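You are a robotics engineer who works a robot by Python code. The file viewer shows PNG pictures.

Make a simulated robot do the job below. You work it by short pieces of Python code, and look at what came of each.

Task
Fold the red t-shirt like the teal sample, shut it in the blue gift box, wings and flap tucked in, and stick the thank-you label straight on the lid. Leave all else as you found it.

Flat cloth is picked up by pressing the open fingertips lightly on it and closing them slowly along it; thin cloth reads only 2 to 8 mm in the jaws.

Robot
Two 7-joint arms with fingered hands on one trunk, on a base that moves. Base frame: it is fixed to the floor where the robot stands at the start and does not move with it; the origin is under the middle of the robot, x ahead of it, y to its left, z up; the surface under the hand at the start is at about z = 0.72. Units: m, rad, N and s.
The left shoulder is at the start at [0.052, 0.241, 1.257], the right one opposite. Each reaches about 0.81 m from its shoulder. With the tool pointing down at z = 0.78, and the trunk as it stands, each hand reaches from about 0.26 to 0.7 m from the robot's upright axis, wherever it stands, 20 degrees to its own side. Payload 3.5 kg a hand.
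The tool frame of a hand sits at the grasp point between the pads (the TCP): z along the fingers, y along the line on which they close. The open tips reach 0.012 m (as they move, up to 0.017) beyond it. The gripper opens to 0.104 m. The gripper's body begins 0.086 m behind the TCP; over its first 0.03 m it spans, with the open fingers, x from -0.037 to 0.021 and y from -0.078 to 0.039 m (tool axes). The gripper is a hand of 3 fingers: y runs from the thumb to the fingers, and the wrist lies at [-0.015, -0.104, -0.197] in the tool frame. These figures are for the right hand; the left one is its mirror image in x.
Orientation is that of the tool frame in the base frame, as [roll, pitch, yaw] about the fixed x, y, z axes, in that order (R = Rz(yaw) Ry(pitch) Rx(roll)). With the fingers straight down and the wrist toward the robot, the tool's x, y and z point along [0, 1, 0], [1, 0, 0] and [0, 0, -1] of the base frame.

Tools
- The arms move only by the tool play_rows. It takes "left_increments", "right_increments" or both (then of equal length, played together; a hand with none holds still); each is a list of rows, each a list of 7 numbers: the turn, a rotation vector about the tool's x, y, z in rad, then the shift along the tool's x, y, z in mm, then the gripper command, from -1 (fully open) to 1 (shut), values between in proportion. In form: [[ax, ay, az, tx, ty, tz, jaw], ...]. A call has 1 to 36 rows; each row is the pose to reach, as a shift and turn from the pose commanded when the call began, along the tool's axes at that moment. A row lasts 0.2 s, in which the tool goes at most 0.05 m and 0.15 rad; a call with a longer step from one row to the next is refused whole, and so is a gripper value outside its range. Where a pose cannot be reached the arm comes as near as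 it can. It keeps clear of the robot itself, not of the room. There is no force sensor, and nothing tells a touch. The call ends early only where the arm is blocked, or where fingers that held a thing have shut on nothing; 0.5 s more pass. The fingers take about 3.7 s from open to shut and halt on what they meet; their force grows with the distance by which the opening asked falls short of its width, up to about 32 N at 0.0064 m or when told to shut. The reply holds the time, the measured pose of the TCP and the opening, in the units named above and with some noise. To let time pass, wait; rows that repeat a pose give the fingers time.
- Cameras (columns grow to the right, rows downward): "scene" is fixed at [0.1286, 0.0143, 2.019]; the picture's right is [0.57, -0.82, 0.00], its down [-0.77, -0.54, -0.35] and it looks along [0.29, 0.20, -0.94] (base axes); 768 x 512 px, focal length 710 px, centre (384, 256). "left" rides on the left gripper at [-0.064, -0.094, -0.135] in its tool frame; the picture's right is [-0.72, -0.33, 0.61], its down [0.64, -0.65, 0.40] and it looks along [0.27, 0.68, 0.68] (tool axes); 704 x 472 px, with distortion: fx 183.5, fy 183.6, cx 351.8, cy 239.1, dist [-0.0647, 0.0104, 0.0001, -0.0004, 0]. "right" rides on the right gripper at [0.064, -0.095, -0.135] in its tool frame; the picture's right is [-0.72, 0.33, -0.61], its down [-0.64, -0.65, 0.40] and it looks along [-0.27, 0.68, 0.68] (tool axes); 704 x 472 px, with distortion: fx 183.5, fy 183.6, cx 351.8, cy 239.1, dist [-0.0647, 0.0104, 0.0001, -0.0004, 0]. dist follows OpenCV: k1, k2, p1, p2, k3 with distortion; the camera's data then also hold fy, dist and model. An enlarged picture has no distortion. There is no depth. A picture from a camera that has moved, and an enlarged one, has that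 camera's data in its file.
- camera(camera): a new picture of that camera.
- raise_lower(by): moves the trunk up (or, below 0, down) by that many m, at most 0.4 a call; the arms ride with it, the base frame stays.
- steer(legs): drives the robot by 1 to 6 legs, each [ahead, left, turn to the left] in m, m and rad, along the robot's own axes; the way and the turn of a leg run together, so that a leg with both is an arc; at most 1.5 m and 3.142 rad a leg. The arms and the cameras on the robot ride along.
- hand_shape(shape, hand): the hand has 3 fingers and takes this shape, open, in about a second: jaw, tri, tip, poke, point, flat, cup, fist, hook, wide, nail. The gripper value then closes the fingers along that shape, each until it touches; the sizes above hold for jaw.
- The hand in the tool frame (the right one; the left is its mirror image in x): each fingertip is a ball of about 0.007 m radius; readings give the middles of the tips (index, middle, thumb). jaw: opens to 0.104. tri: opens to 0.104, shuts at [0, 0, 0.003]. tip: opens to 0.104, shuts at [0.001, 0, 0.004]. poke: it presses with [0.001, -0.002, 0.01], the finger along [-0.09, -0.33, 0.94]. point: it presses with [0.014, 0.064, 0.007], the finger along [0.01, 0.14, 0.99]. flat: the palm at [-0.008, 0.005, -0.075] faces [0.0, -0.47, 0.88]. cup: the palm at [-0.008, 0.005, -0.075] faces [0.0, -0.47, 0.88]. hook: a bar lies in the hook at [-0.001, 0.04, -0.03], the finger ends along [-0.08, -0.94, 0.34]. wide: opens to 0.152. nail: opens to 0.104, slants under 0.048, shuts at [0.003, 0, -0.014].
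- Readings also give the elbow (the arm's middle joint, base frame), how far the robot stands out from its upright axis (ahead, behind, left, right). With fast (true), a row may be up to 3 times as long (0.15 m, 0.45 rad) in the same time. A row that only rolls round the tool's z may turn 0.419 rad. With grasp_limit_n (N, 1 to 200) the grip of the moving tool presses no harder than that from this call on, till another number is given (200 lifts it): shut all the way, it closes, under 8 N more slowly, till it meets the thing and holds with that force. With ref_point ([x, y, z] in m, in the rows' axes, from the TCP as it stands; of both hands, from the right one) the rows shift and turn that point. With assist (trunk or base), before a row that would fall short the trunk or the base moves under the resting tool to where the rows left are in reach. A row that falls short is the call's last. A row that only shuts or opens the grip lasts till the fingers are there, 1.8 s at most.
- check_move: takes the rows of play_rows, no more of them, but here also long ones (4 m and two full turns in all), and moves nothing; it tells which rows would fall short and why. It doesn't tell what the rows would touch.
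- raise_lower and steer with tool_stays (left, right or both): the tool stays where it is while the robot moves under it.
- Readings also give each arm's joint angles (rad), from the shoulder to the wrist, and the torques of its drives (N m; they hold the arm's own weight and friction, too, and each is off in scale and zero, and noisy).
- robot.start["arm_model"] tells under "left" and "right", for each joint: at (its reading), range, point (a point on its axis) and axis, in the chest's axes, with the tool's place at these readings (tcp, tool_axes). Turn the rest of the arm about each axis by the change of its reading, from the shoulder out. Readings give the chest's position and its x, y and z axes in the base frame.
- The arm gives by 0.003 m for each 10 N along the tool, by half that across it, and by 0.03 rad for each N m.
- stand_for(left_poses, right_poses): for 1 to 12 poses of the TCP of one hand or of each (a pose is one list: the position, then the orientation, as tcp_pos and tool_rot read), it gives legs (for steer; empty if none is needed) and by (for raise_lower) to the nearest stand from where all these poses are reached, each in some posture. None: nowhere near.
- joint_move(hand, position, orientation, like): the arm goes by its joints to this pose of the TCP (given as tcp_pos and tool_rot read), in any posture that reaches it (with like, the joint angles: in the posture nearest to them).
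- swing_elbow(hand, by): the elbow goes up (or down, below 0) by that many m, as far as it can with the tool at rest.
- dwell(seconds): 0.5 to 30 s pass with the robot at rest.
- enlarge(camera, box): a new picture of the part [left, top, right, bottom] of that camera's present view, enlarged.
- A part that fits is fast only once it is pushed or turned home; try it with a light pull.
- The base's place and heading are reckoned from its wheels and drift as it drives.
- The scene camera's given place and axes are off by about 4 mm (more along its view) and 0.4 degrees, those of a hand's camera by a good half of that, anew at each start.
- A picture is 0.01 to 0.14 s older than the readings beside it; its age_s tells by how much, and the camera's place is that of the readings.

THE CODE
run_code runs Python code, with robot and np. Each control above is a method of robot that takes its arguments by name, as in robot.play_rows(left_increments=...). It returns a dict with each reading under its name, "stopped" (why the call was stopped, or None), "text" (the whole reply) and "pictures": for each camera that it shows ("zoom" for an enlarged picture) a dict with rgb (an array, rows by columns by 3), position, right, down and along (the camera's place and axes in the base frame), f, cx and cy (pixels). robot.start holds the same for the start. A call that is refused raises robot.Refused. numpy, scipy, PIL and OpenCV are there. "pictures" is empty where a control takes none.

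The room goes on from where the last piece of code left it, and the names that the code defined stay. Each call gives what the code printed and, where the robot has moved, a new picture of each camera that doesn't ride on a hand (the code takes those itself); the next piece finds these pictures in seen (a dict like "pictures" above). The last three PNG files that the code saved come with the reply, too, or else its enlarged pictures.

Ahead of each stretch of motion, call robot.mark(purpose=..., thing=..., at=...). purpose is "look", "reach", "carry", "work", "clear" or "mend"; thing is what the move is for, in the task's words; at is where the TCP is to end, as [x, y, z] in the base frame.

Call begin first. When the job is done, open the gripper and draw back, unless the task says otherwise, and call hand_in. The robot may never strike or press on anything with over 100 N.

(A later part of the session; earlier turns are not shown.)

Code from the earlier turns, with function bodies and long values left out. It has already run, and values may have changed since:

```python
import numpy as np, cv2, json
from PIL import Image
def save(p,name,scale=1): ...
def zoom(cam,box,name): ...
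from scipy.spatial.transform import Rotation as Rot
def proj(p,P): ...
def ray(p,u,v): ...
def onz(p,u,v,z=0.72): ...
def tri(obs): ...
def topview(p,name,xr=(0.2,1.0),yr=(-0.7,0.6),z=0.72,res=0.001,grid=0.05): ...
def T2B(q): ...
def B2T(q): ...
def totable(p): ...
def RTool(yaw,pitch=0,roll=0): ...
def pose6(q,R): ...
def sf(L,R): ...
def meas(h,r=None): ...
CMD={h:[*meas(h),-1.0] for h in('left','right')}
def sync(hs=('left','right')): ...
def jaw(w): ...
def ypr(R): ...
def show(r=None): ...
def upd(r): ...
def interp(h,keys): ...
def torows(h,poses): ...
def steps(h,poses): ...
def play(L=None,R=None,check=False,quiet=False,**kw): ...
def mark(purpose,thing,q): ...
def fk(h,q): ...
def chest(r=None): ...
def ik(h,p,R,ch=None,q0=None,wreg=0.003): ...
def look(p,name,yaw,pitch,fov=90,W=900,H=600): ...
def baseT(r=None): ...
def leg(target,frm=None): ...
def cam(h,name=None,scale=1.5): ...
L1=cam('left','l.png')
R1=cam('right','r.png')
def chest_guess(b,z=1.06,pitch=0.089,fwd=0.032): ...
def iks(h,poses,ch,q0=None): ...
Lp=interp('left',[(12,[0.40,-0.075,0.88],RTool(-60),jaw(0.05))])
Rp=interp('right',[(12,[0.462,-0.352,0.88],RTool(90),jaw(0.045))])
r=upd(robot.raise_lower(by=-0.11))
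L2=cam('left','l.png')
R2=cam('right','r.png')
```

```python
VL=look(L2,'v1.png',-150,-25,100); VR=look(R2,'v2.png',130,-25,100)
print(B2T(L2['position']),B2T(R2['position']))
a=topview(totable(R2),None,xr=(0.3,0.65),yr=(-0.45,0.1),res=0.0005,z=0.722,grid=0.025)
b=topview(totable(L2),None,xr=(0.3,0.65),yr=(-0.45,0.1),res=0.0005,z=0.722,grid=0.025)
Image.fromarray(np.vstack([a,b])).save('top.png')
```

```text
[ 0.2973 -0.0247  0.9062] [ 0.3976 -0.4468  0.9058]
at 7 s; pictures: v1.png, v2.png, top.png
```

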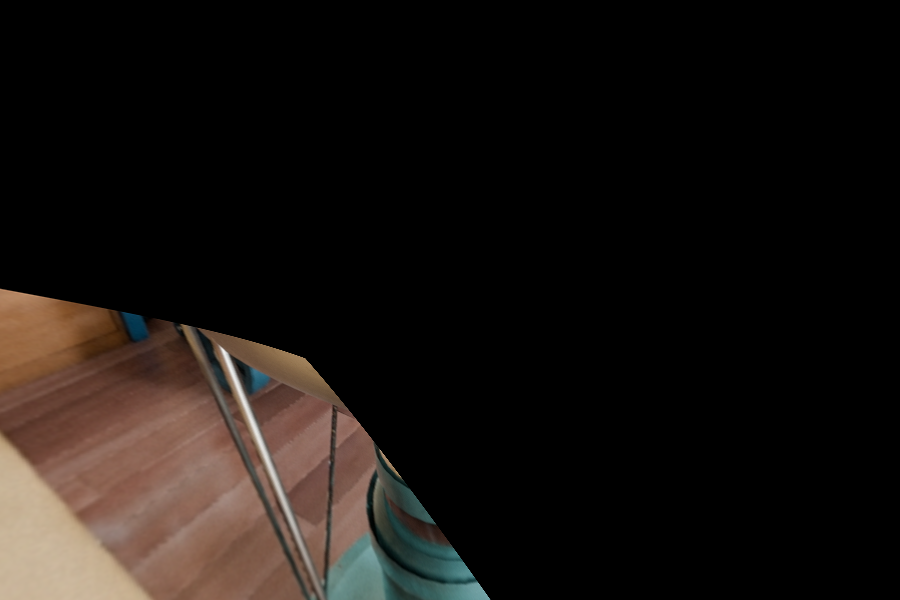

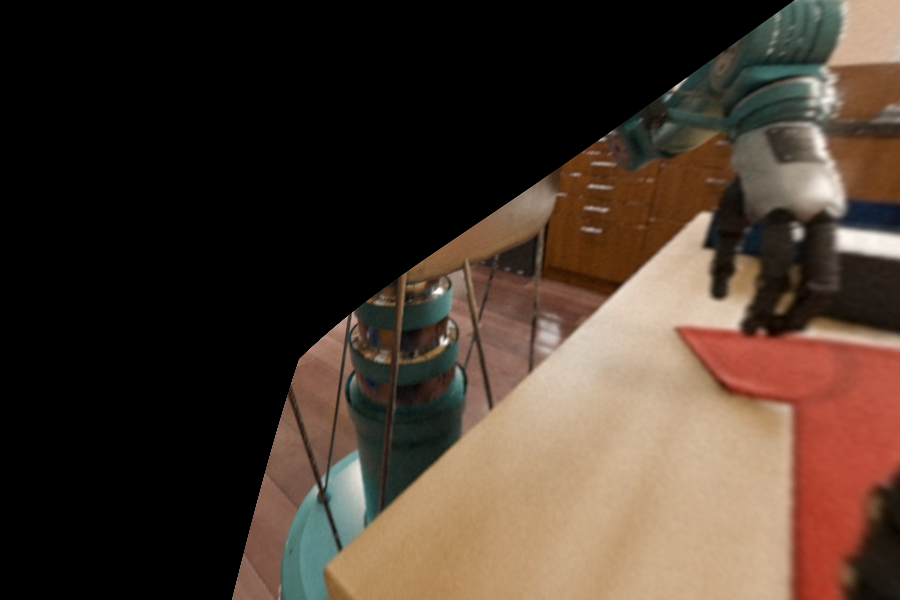

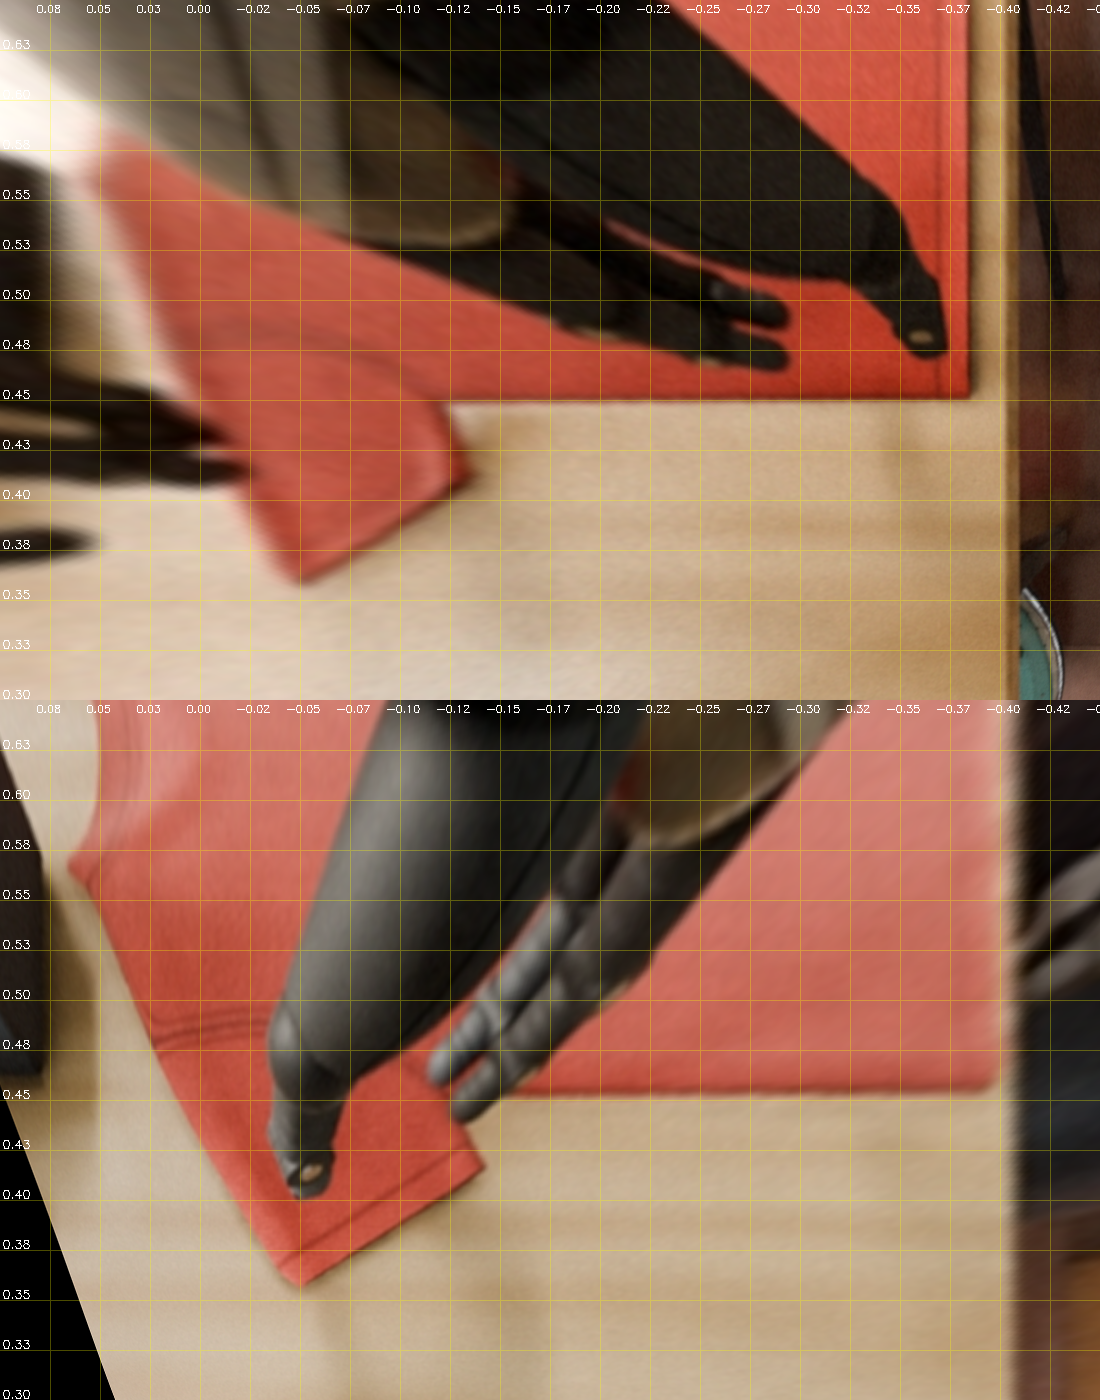

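```python
def triT(obs):
    X,e=tri(obs); return B2T(X),e
print('hem corner',triT([(R1,493/1.5,673/1.5),(R2,449/1.5,460/1.5),(L2,542/1.5,208/1.5)]))
print('table corner',triT([(R2,168/1.5,311/1.5),(L2,666/1.5,124/1.5)]))
print('sleeve tip',triT([(L1,885/1.5,351/1.5),(L2,636/1.5,465/1.5),(R2,519/1.5,212/1.5)]))
mark('reach','red t-shirt',[0.397,-0.075,0.732])
Lp=interp('left',[(4,[0.397,-0.075,0.742],RTool(-58),jaw(0.042)),(6,[0.397,-0.075,0.736],None,None)])
Rp=interp('right',[(4,[0.465,-0.347,0.742],RTool(90),jaw(0.040)),(6,[0.465,-0.347,0.736],None,None)])
r=play(Lp,Rp)
for z in (0.733,0.731):
    r=play(interp('left',[(1,[0.397,-0.075,z],None,None)]),interp('right',[(1,[0.465,-0.347,z],None,None)]))
Zl3=zoom('left',[290,180,440,340],'z1.png'); Zr3=zoom('right',[270,200,420,360],'z2.png')
```

```text
hem corner (array([ 0.4516, -0.384 ,  0.7226]), [[0.5, 1.4], [0.2, 0.0], [-0.2, 0.9]])
table corner (array([ 0.2838, -0.4039,  0.7193]), [[-2.5, -1.4], [-0.6, 1.0]])
sleeve tip (array([ 0.3573, -0.0494,  0.7207]), [[-0.9, 0.2], [-0.4, -0.7], [-0.2, -0.2]])
t 8.7 stopped None base [0.0421, -0.1608, -0.152] chestT [ 0.1333 -0.1496  1.1487] ax [0.9733, -0.1448, -0.1779]
left pos [ 0.397  -0.0744  0.7354] err mm [-0.   0.6 -0.6] rot err [-0.    -0.002  0.002] w 0.0419 elbow [0.195 0.248 0.89 ]
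    q [0.284, 0.613, -0.817, 2.248, 0.511, -1.169, -0.01] tau [3.78, 1.57, 2.44, 4.51, 0.01, 0.7, 0.03] tips [[-0.0058, 0.0281, 0.004], [0.0103, 0.028, 0.0041], [0.0, -0.0293, 0.0031]]
right pos [ 0.4655 -0.3473  0.7351] err mm [ 0.5 -0.3 -0.9] rot err [-0.004 -0.002  0.002] w 0.0397 elbow [ 0.25  -0.609  0.957]
    q [0.52, 0.876, -0.695, 1.861, 1.419, -1.161, -1.018] tau [6.18, 4.75, 4.11, 3.0, 0.43, 0.33, -0.07] tips [[0.0055, 0.0267, 0.0032], [-0.0108, 0.0271, 0.0039], [-0.0002, -0.0276, 0.0024]]
t 9.2 stopped None base [0.0421, -0.1608, -0.152] chestT [ 0.133  -0.1496  1.1488] ax [0.9734, -0.1448, -0.1775]
left pos [ 0.397  -0.0746  0.7334] err mm [0.  0.4 0.4] rot err [-0.002 -0.002  0.002] w 0.0419 elbow [0.194 0.248 0.89 ]
    q [0.283, 0.613, -0.819, 2.241, 0.51, -1.161, -0.012] tau [2.96, 1.86, 1.93, 3.39, -0.11, 0.33, 0.03] tips [[-0.0058, 0.0281, 0.004], [0.0103, 0.028, 0.0041], [0.0, -0.0293, 0.0031]]
right pos [ 0.4657 -0.3472  0.7337] err mm [ 0.7 -0.2  0.7] rot err [-0.004 -0.004  0.002] w 0.0397 elbow [ 0.249 -0.608  0.957]
    q [0.52, 0.873, -0.696, 1.857, 1.417, -1.159, -1.023] tau [5.68, 3.97, 3.24, 1.78, 0.23, 0.31, -0.11] tips [[0.0055, 0.0267, 0.0032], [-0.0108, 0.0271, 0.0039], [-0.0002, -0.0276, 0.0024]]
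t 9.8 stopped None base [0.0421, -0.1608, -0.152] chestT [ 0.1327 -0.1496  1.1488] ax [0.9735, -0.1448, -0.1773]
left pos [ 0.397  -0.0751  0.7331] err mm [ 0.  -0.1  2.1] rot err [-0.006 -0.     0.002] w 0.0418 elbow [0.194 0.248 0.89 ]
    q [0.281, 0.613, -0.82, 2.239, 0.508, -1.155, -0.014] tau [3.08, 2.24, 1.53, 2.47, -0.09, -0.08, 0.06] tips [[-0.0057, 0.0264, 0.0036], [0.0103, 0.028, 0.0041], [0.0, -0.0293, 0.0031]]
right pos [ 0.466  -0.3469  0.733 ] err mm [1.  0.1 2. ] rot err [-0.004 -0.004  0.002] w 0.0413 elbow [ 0.249 -0.608  0.956]
    q [0.52, 0.871, -0.698, 1.854, 1.415, -1.157, -1.023] tau [4.55, 4.44, 2.78, 1.18, 0.03, 0.39, -0.19] tips [[0.0055, 0.0267, 0.0032], [-0.0108, 0.0271, 0.0039], [-0.0002, -0.0276, 0.0024]]
at 10 s; pictures: scene, z1.png, z2.png
```

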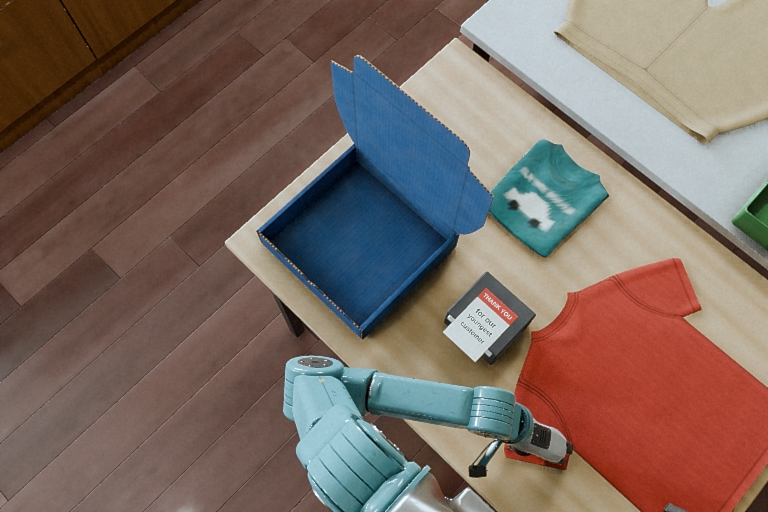

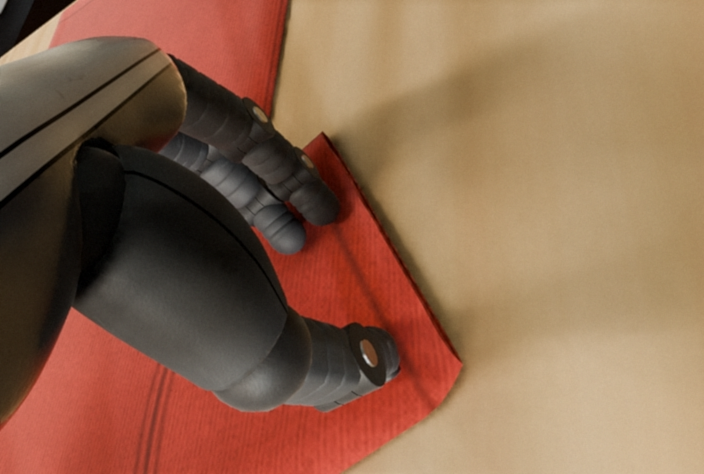

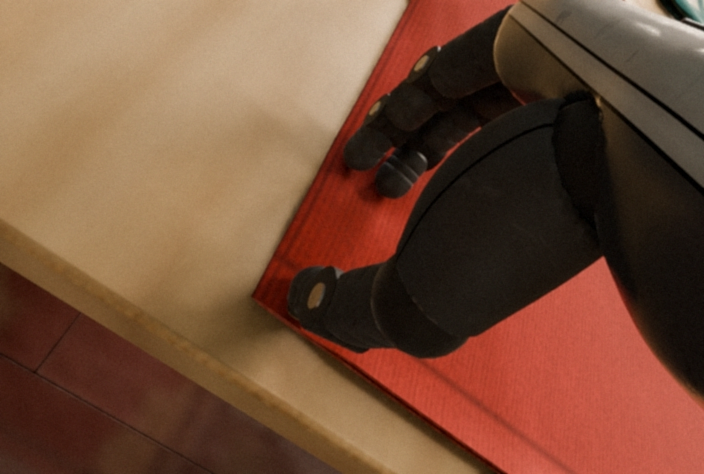

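```python
mark('work','red t-shirt',[0.397,-0.075,0.7315])
Lp=interp('left',[(1,[0.397,-0.075,0.7315],RTool(-58,1.2),None),(9,None,None,1.0),(11,None,None,1.0)])
Rp=interp('right',[(1,[0.465,-0.347,0.7315],RTool(90,1.2),None)]+[(1+k,[0.465,-0.347+0.018*k/8,0.7315],None,jaw(0.040*(1-k/8))) for k in range(1,9)]+[(11,None,None,1.0)])
r=play(Lp,Rp)
Zl3=zoom('left',[290,180,440,340],'z1.png'); Zr3=zoom('right',[270,200,420,360],'z2.png')
```

```text
t 12.6 stopped None base [0.0421, -0.1608, -0.152] chestT [ 0.133  -0.1496  1.1487] ax [0.9734, -0.1448, -0.1775]
left pos [ 0.3975 -0.0746  0.7331] err mm [0.5 0.4 1.6] rot err [-0.002  0.005  0.002] w 0.0046 elbow [0.19  0.251 0.891]
    q [0.269, 0.623, -0.815, 2.244, 0.503, -1.127, -0.019] tau [2.69, 1.85, 1.25, 2.73, 0.19, 0.05, 0.04] tips [[-0.0074, 0.0111, 0.0035], [0.0108, 0.0059, 0.001], [-0.0022, -0.0017, 0.0006]]
right pos [ 0.4651 -0.3288  0.7322] err mm [0.1 0.2 0.7] rot err [ 0.002 -0.004 -0.   ] w 0.0035 elbow [ 0.253 -0.599  0.949]
    q [0.527, 0.834, -0.714, 1.862, 1.388, -1.152, -0.993] tau [5.6, 4.66, 3.17, 2.23, 0.08, 0.33, -0.11] tips [[0.0063, 0.008, 0.0029], [-0.011, 0.0046, 0.0017], [0.0006, -0.003, -0.0001]]
at 13 s; pictures: scene, z1.png, z2.png
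```

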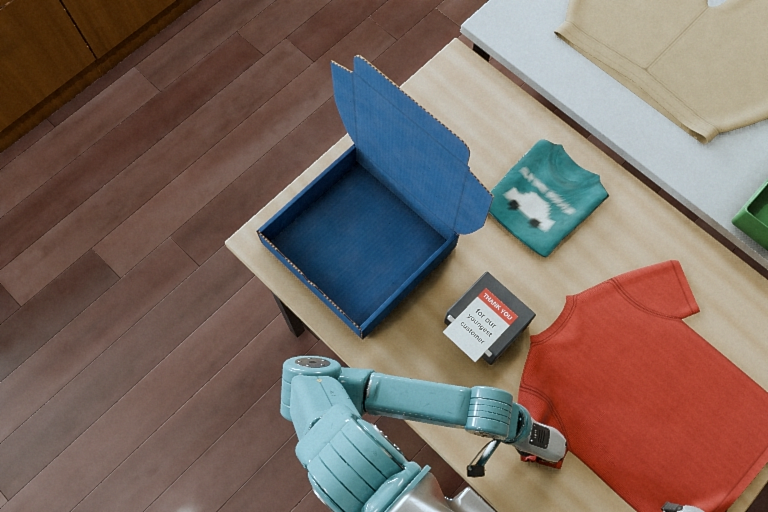

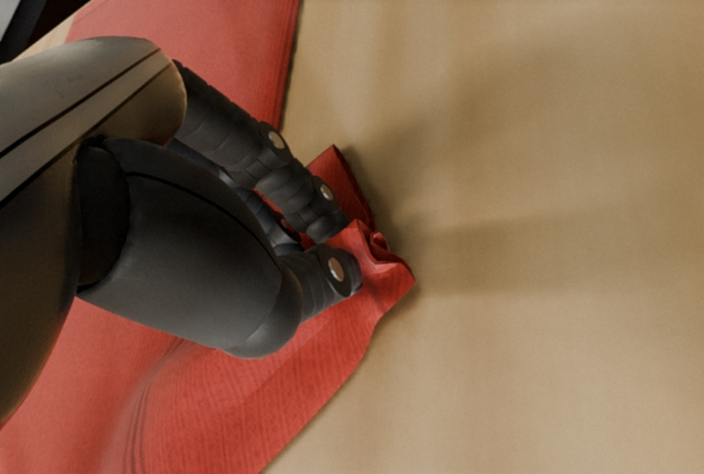

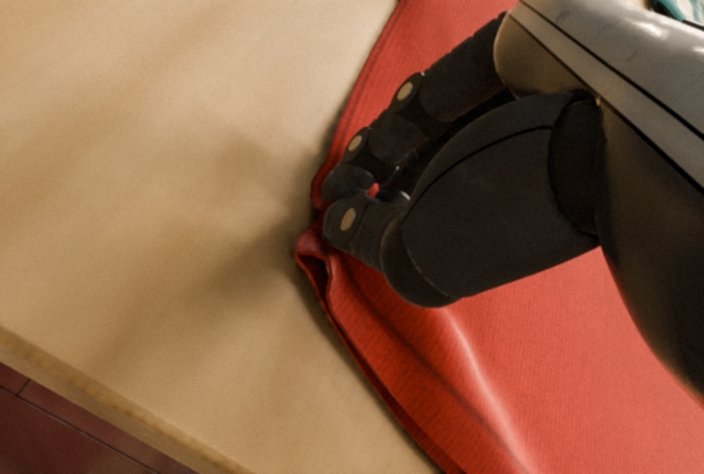

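```python
def arc(h,uc,rad,hz,a0,a1,n,sgn,v,Rf=None,z0=0.7325):
    out=[]
    for k in range(1,n+1):
        a=np.radians(a0+(a1-a0)*k/n)
        out.append((np.array([uc-sgn*rad*np.cos(a),v,z0+hz*np.sin(a)]),CMD[h][1] if Rf is None else Rf(np.degrees(a)),1.0))
    return out
mark('work','red t-shirt',[0.66,-0.075,0.745])
Lp=arc('left',0.5295,0.132,0.105,0,90,10,1,-0.075); Rp=arc('right',0.5295,0.0645,0.048,0,90,10,1,-0.329)
r=play(Lp,Rp)
L3=cam('left','l.png'); R3=cam('right','r.png')
```

```text
t 15.3 stopped None base [0.0421, -0.1608, -0.152] chestT [ 0.1333 -0.1496  1.1487] ax [0.9733, -0.1448, -0.1779]
left pos [ 0.5297 -0.0748  0.8375] err mm [0.2 0.2 0. ] rot err [0.003 0.002 0.002] w 0.0006 elbow [0.313 0.215 0.922]
    q [0.733, 0.475, -0.695, 2.011, 0.86, -1.391, -0.091] tau [8.66, 1.1, 3.54, 3.62, -0.03, 0.64, 0.09] tips [[-0.0072, 0.0102, 0.0057], [0.0099, 0.0059, 0.0019], [-0.0024, -0.0013, -0.0012]]
right pos [ 0.5298 -0.3281  0.7801] err mm [ 0.3  0.9 -0.4] rot err [ 0.003 -0.004 -0.   ] w 0.0 elbow [ 0.303 -0.578  0.959]
    q [0.747, 0.742, -0.703, 1.7, 1.454, -1.311, -0.998] tau [8.58, 3.99, 4.44, 2.52, 0.33, 0.44, 0.01] tips [[0.006, 0.007, 0.0035], [-0.0135, 0.003, 0.003], [-0.0002, -0.0021, 0.0011]]
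at 16 s; pictures: scene, l.png, r.png
```

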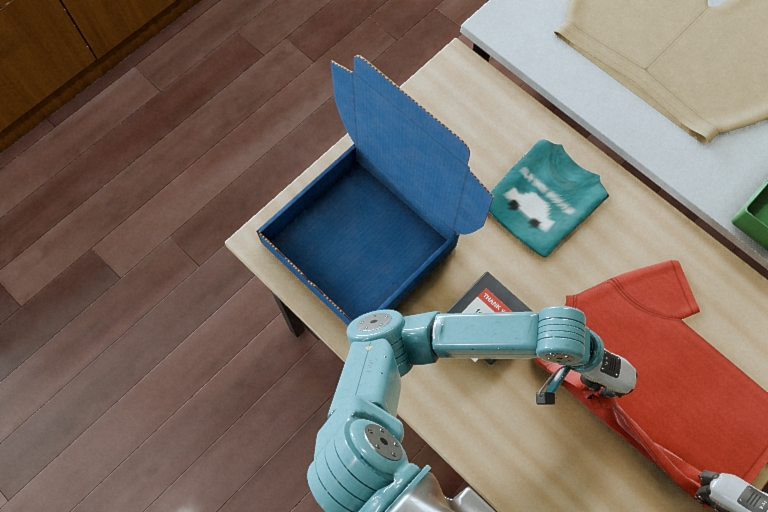

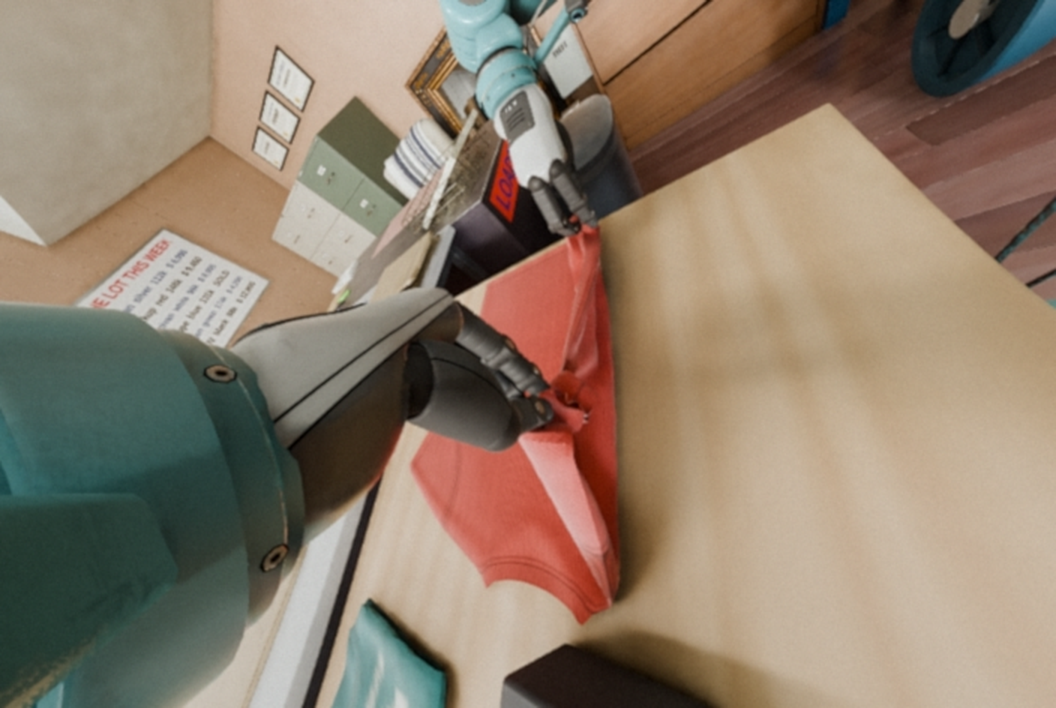

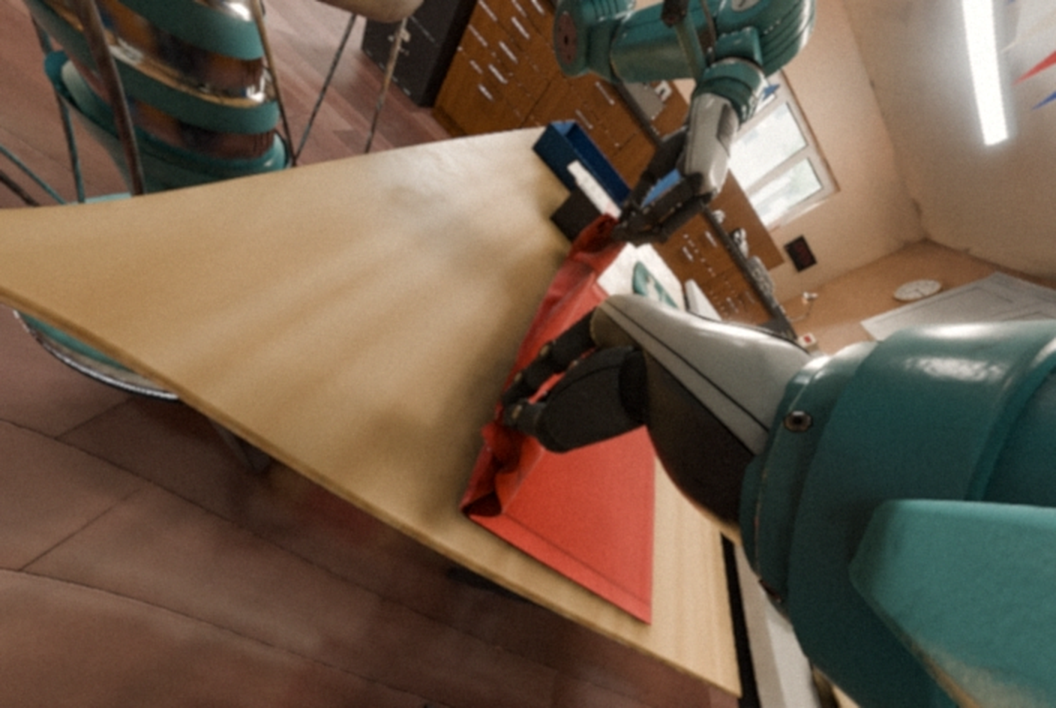

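```python
Lp=arc('left',0.5295,0.132,0.105,90,173,10,1,-0.075,Rf=lambda a:RTool(-58,1.2,-10*(a-90)/83)); Rp=arc('right',0.5295,0.0645,0.048,90,168,10,1,-0.329,Rf=lambda a:RTool(90,1.2,15*(a-90)/78))
print(Lp[-1],Rp[-1])
c=play(Lp,Rp,check=True)
if 'every row is in reach' in c['text']:
    r=play(Lp,Rp)
    L3=cam('left','l.png'); R3=cam('right','r.png')
    a=topview(totable(R3),None,xr=(0.45,0.9),yr=(-0.45,0.1),res=0.001,z=0.725)
    b=topview(totable(L3),None,xr=(0.45,0.9),yr=(-0.45,0.1),res=0.001,z=0.725)
    Image.fromarray(np.hstack([b,a])).save('top.png')
```

```text
(array([ 0.6605, -0.075 ,  0.7453]), array([[ 0.8371,  0.5298, -0.1363],
       [ 0.5188, -0.8479, -0.1095],
       [-0.1736,  0.0209, -0.9846]]), 1.0) (array([ 0.5926, -0.329 ,  0.7425]), array([[-0.9659,  0.    , -0.2588],
       [-0.0054,  0.9998,  0.0202],
       [ 0.2588,  0.0209, -0.9657]]), 1.0)
left max step [0.019 0.017] rows 10
right max step [0.009 0.026] rows 10
every row is in reach
left fingertips at the last pose, as now bent (base frame): [[0.637, -0.192, 0.741], [0.65, -0.182, 0.74], [0.638, -0.18, 0.745]]
right fingertips at the last pose, as now bent (base frame): [[0.527, -0.411, 0.74], [0.546, -0.418, 0.736], [0.532, -0.421, 0.741]]
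t 20.3 stopped None base [0.0421, -0.1608, -0.152] chestT [ 0.1333 -0.1496  1.1487] ax [0.9733, -0.1448, -0.1779]
left pos [ 0.6604 -0.0748  0.7448] err mm [-0.1  0.2 -0.5] rot err [ 0.    -0.001  0.003] w 0.001 elbow [0.382 0.134 0.954]
    q [0.984, 0.19, -0.661, 0.967, 1.126, -1.154, -0.688] tau [12.42, -0.14, 2.54, 4.33, 0.31, 0.35, 0.09] tips [[-0.0072, 0.0102, 0.0057], [0.009, 0.0057, 0.0035], [-0.0019, -0.0023, 0.0002]]
right pos [ 0.5931 -0.329   0.7428] err mm [ 0.5 -0.   0.3] rot err [ 0.    -0.004 -0.001] w 0.0 elbow [ 0.387 -0.488  0.976]
    q [1.045, 0.41, -0.785, 0.88, 1.52, -1.529, -1.279] tau [12.27, 1.72, 2.86, 2.45, 0.35, 0.05, -0.01] tips [[0.0065, 0.0059, 0.0044], [-0.0135, 0.003, 0.003], [-0.0002, -0.0021, 0.0011]]
at 21 s; pictures: scene, l.png, r.png, top.png
```

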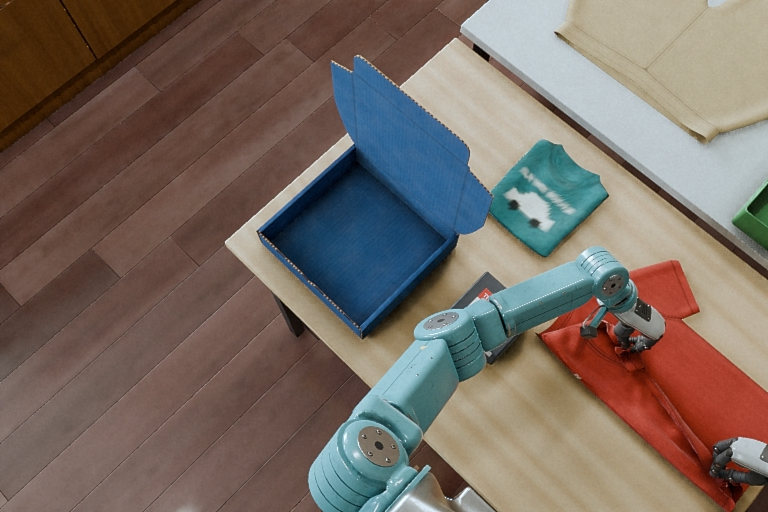

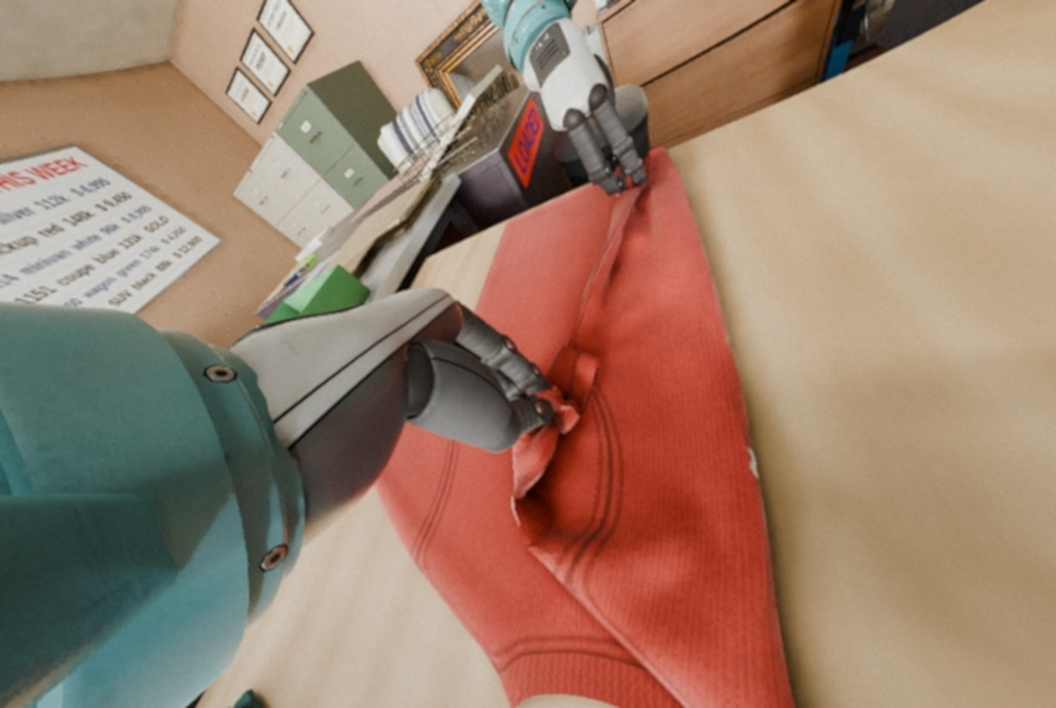

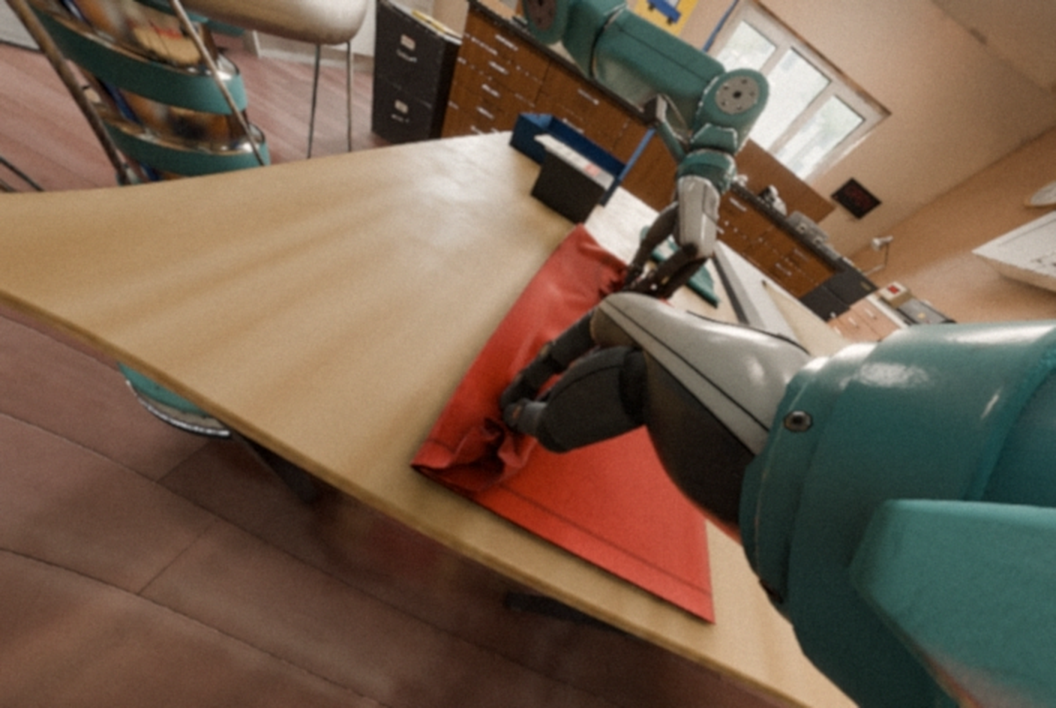

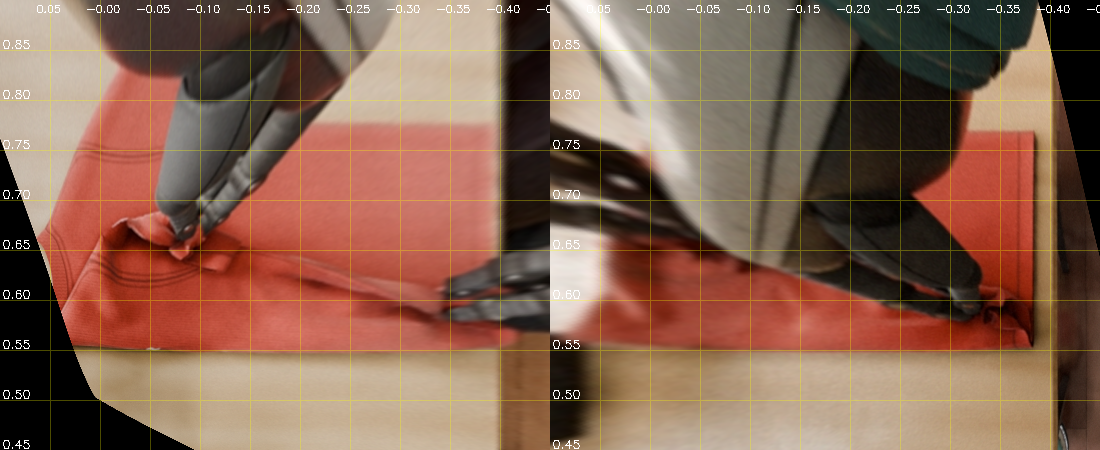

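```python
Z1=zoom('right',[255,240,405,360],'z1.png'); Z2=zoom('left',[310,80,540,400],'z2.png'); Z3=zoom('scene',[520,290,768,512],'z3.png')
```

```text
at 25 s; pictures: z1.png, z2.png, z3.png
```

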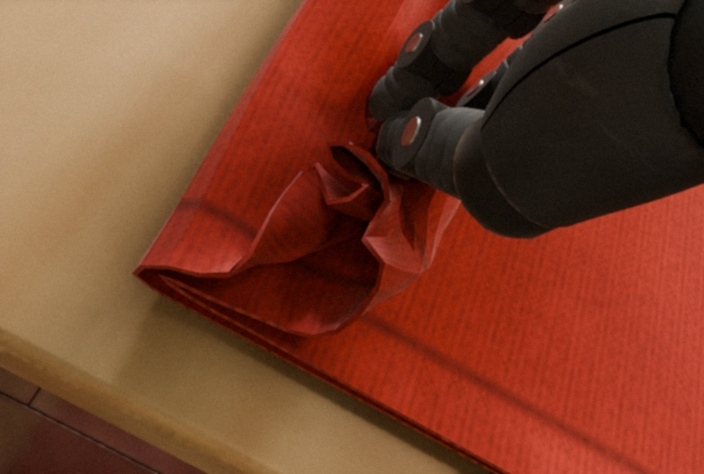

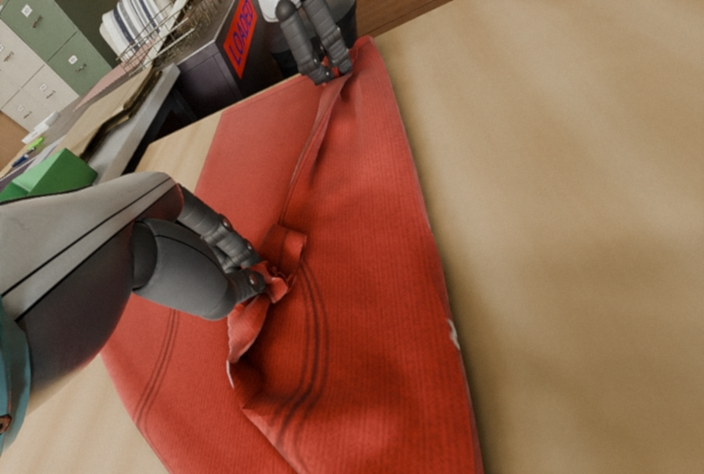

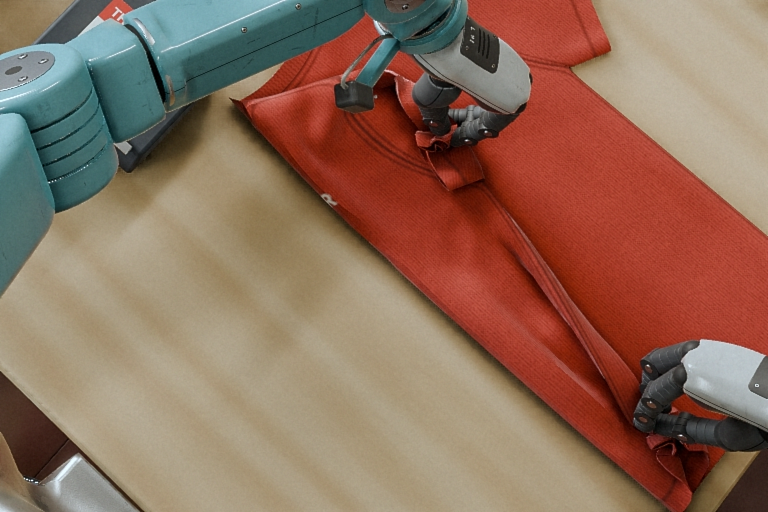

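```python
S2=seen['scene']
def scn(box,name=None):
    z=robot.enlarge(camera='scene',box=list(box))['pictures']['zoom']
    if name: save(z,name)
    return z
Zt=scn([480,240,768,512])
a=topview(totable(Zt),None,xr=(0.45,0.9),yr=(-0.45,0.1),res=0.0006,z=0.723,grid=0.025)
Image.fromarray(a).save('top.png')
print('hem fold',B2T(onz(Z1,133,272,0.726)),'far hem',B2T(onz(R3,714/1.5,623/1.5,0.7226)),'was',B2T(onz(R2,699/1.5,618/1.5,0.7226)))
```

```text
hem fold [ 0.5533 -0.3831  0.726 ] far hem [ 0.7721 -0.3828  0.7226] was [ 0.7741 -0.3827  0.7226]
at 28 s; pictures: top.png
```

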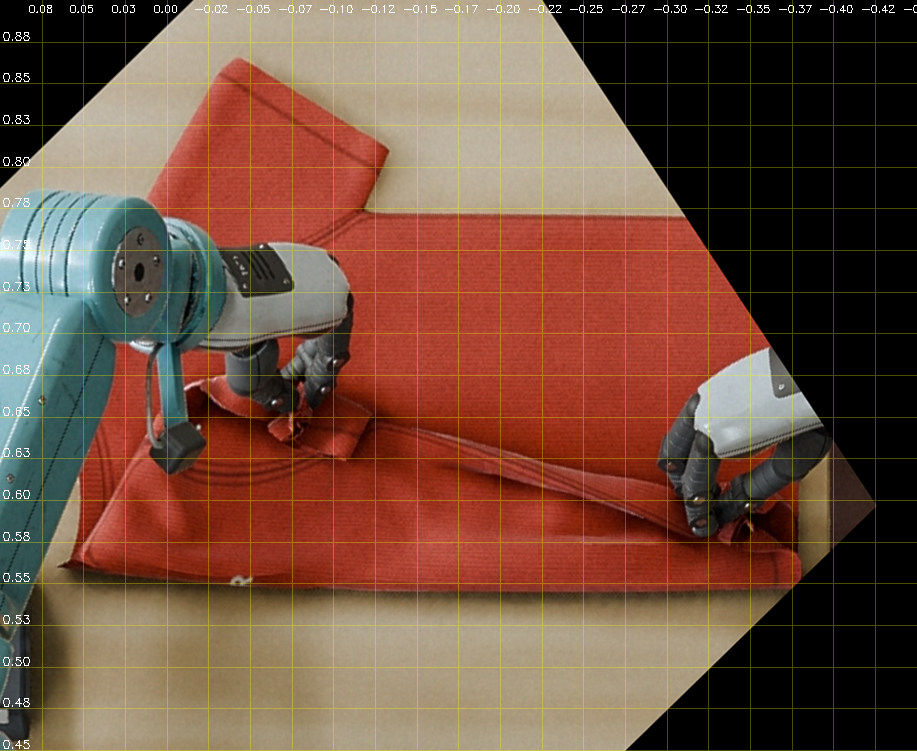

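```python
mark('mend','red t-shirt',[0.61,-0.077,0.755])
H0=0.724
Lp=interp('left',[(5,[0.565,-0.077,H0+0.125],RTool(-58,1.2,0),None),(10,[0.47,-0.077,H0+0.065],None,None),(14,[0.53,-0.077,H0+0.07],RTool(-58,1.2,-8),None),(17,[0.575,-0.077,H0+0.06],RTool(-58,1.2,-14),None),(20,[0.606,-0.077,H0+0.032],RTool(-58,1.2,-20),None)])
Rp=interp('right',[(5,[0.55,-0.329,H0+0.075],RTool(90,1.2,5),None),(10,[0.48,-0.329,H0+0.03],RTool(90,1.2,0),None),(14,[0.512,-0.329,H0+0.038],RTool(90,1.2,10),None),(17,[0.532,-0.329,H0+0.032],RTool(90,1.2,18),None),(20,[0.546,-0.329,H0+0.022],RTool(90,1.2,24),None)])
c=play(Lp,Rp,check=True)
def shirtview(name='top.png',z=0.723,xr=(0.45,0.9),yr=(-0.45,0.1),box=(480,240,768,512)):
    Zt=scn(box); topview(totable(Zt),name,xr=xr,yr=yr,res=0.0006,z=z,grid=0.025); return Zt
if 'every row is in reach' in c['text']:
    r=play(Lp,Rp)
    Z1=zoom('right',[255,240,405,360],'z1.png'); Z2=zoom('left',[310,80,540,400],'z2.png'); shirtview()
```

```text
left max step [0.039 0.035] rows 20
right max step [0.023 0.047] rows 20
every row is in reach
left fingertips at the last pose, as now bent (base frame): [[0.582, -0.186, 0.753], [0.595, -0.177, 0.75], [0.583, -0.172, 0.756]]
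right fingertips at the last pose, as now bent (base frame): [[0.481, -0.404, 0.744], [0.499, -0.41, 0.737], [0.486, -0.413, 0.744]]
t 32.7 stopped None base [0.0421, -0.1608, -0.152] chestT [ 0.1332 -0.1496  1.1486] ax [0.9734, -0.1447, -0.1778]
left pos [ 0.6058 -0.0775  0.7558] err mm [-0.2 -0.5 -0.2] rot err [-0.001  0.002  0.004] w 0.001 elbow [0.358 0.161 0.936]
    q [0.887, 0.284, -0.658, 1.178, 1.241, -1.251, -0.545] tau [11.46, 0.57, 3.12, 4.2, 0.42, 0.41, 0.09] tips [[-0.0065, 0.0119, 0.0062], [0.0095, 0.0065, 0.0031], [-0.0022, -0.0008, 0.0]]
right pos [ 0.5467 -0.3286  0.7456] err mm [ 0.7  0.4 -0.4] rot err [-0.    -0.005 -0.003] w 0.0 elbow [ 0.372 -0.503  0.966]
    q [0.983, 0.463, -0.803, 0.998, 1.587, -1.609, -1.143] tau [12.12, 1.71, 2.65, 1.88, 0.43, -0.13, -0.05] tips [[0.0065, 0.0059, 0.0044], [-0.0135, 0.003, 0.003], [-0.0002, -0.0021, 0.0011]]
at 33 s; pictures: scene, z1.png, z2.png, top.png
```

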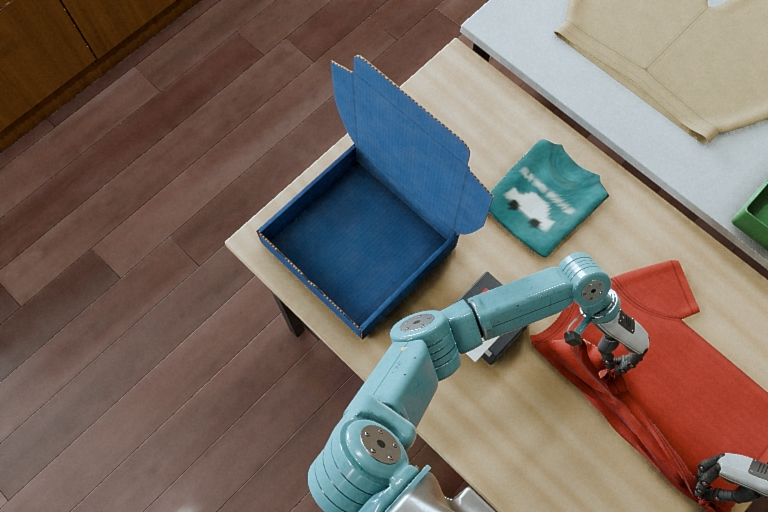

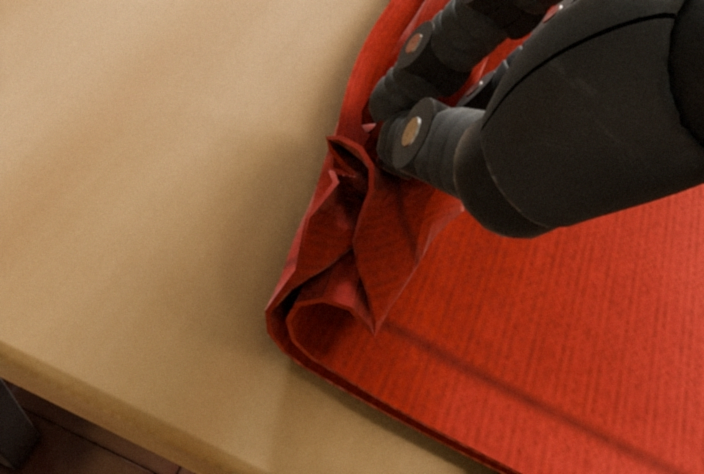

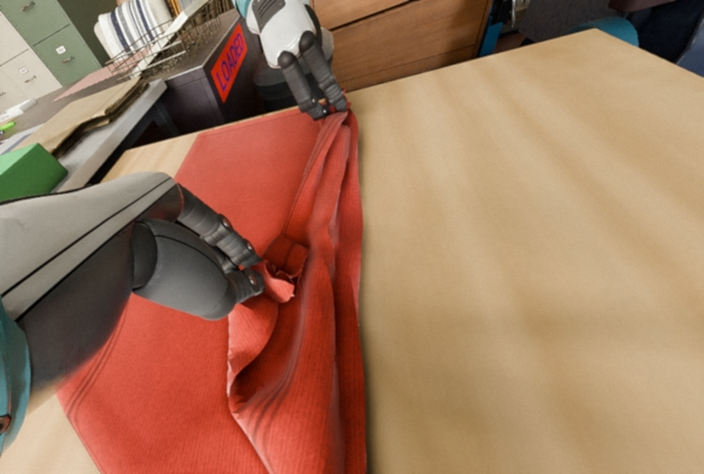

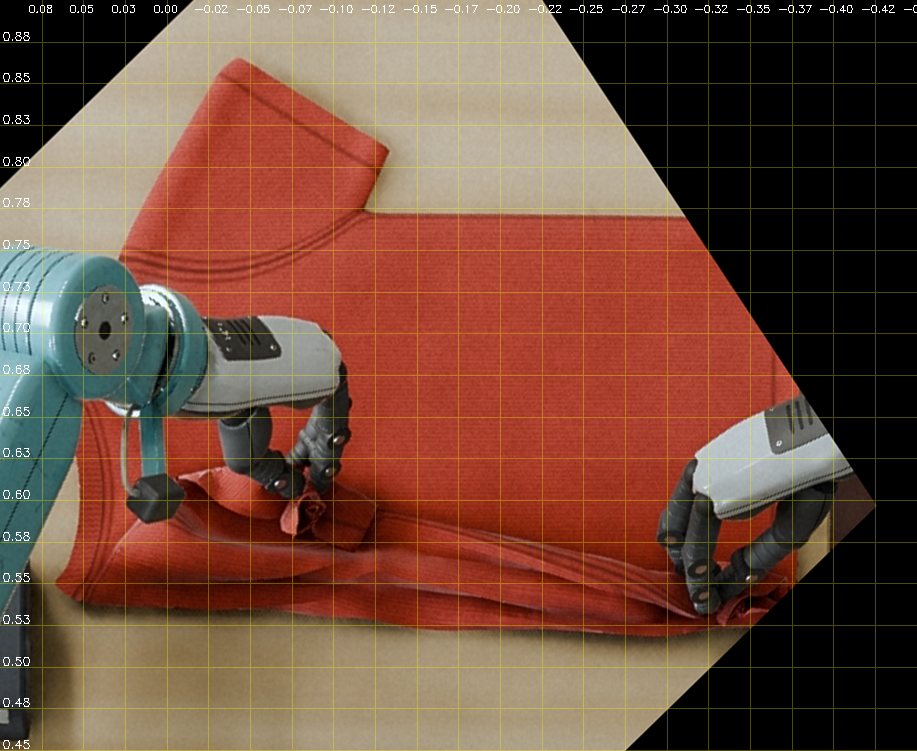

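```python
show()
mark('mend','red t-shirt',[0.397,-0.075,0.75])
Lp=interp('left',[(4,[0.54,-0.076,H0+0.085],RTool(-58,1.2,-5),None),(8,[0.45,-0.075,H0+0.06],RTool(-58,1.2,0),None),(12,[0.396,-0.075,H0+0.028],None,None)])
Rp=interp('right',[(4,[0.52,-0.329,H0+0.05],RTool(90,1.2,12),None),(8,[0.485,-0.329,H0+0.035],RTool(90,1.2,3),None),(12,[0.463,-0.329,H0+0.02],RTool(90,1.2,0),None)])
r=play(Lp,Rp)
Z1=zoom('right',[255,240,405,360],'z1.png'); Z2=zoom('left',[310,80,540,400],'z2.png'); shirtview(xr=(0.35,0.9))
```

```text
t 32.7 stopped None base [0.0421, -0.1608, -0.152] chestT [ 0.1332 -0.1496  1.1486] ax [0.9734, -0.1447, -0.1778]
left pos [ 0.6058 -0.0775  0.7558] err mm [-0.2 -0.5 -0.2] rot err [-0.001  0.002  0.004] w 0.001 elbow [0.358 0.161 0.936]
    q [0.887, 0.284, -0.658, 1.178, 1.241, -1.251, -0.545] tau [11.46, 0.57, 3.12, 4.2, 0.42, 0.41, 0.09] tips [[-0.0065, 0.0119, 0.0062], [0.0095, 0.0065, 0.0031], [-0.0022, -0.0008, 0.0]]
right pos [ 0.5467 -0.3286  0.7456] err mm [ 0.7  0.4 -0.4] rot err [-0.    -0.005 -0.003] w 0.0 elbow [ 0.372 -0.503  0.966]
    q [0.983, 0.463, -0.803, 0.998, 1.587, -1.609, -1.143] tau [12.12, 1.71, 2.65, 1.88, 0.43, -0.13, -0.05] tips [[0.0065, 0.0059, 0.0044], [-0.0135, 0.003, 0.003], [-0.0002, -0.0021, 0.0011]]
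t 36.3 stopped None base [0.0421, -0.1608, -0.152] chestT [ 0.1334 -0.1496  1.1486] ax [0.9733, -0.1448, -0.178]
left pos [ 0.3957 -0.0748  0.7514] err mm [-0.3  0.2 -0.6] rot err [ 0.001  0.002 -0.002] w 0.0005 elbow [0.201 0.255 0.896]
    q [0.312, 0.642, -0.833, 2.3, 0.517, -1.178, 0.04] tau [3.86, 1.46, 2.41, 4.61, -0.04, 0.51, 0.12] tips [[-0.0065, 0.0119, 0.0062], [0.0095, 0.0061, 0.0027], [-0.0022, -0.0008, 0.0]]
right pos [ 0.4633 -0.3293  0.7429] err mm [ 0.3 -0.3 -1.1] rot err [-0.004  0.002 -0.004] w 0.0 elbow [ 0.252 -0.601  0.951]
    q [0.524, 0.843, -0.689, 1.888, 1.401, -1.178, -0.977] tau [7.02, 4.07, 3.82, 2.46, 0.46, 0.26, -0.08] tips [[0.0065, 0.0059, 0.0044], [-0.0135, 0.003, 0.003], [-0.0002, -0.0021, 0.0011]]
at 36 s; pictures: scene, z1.png, z2.png, top.png
```

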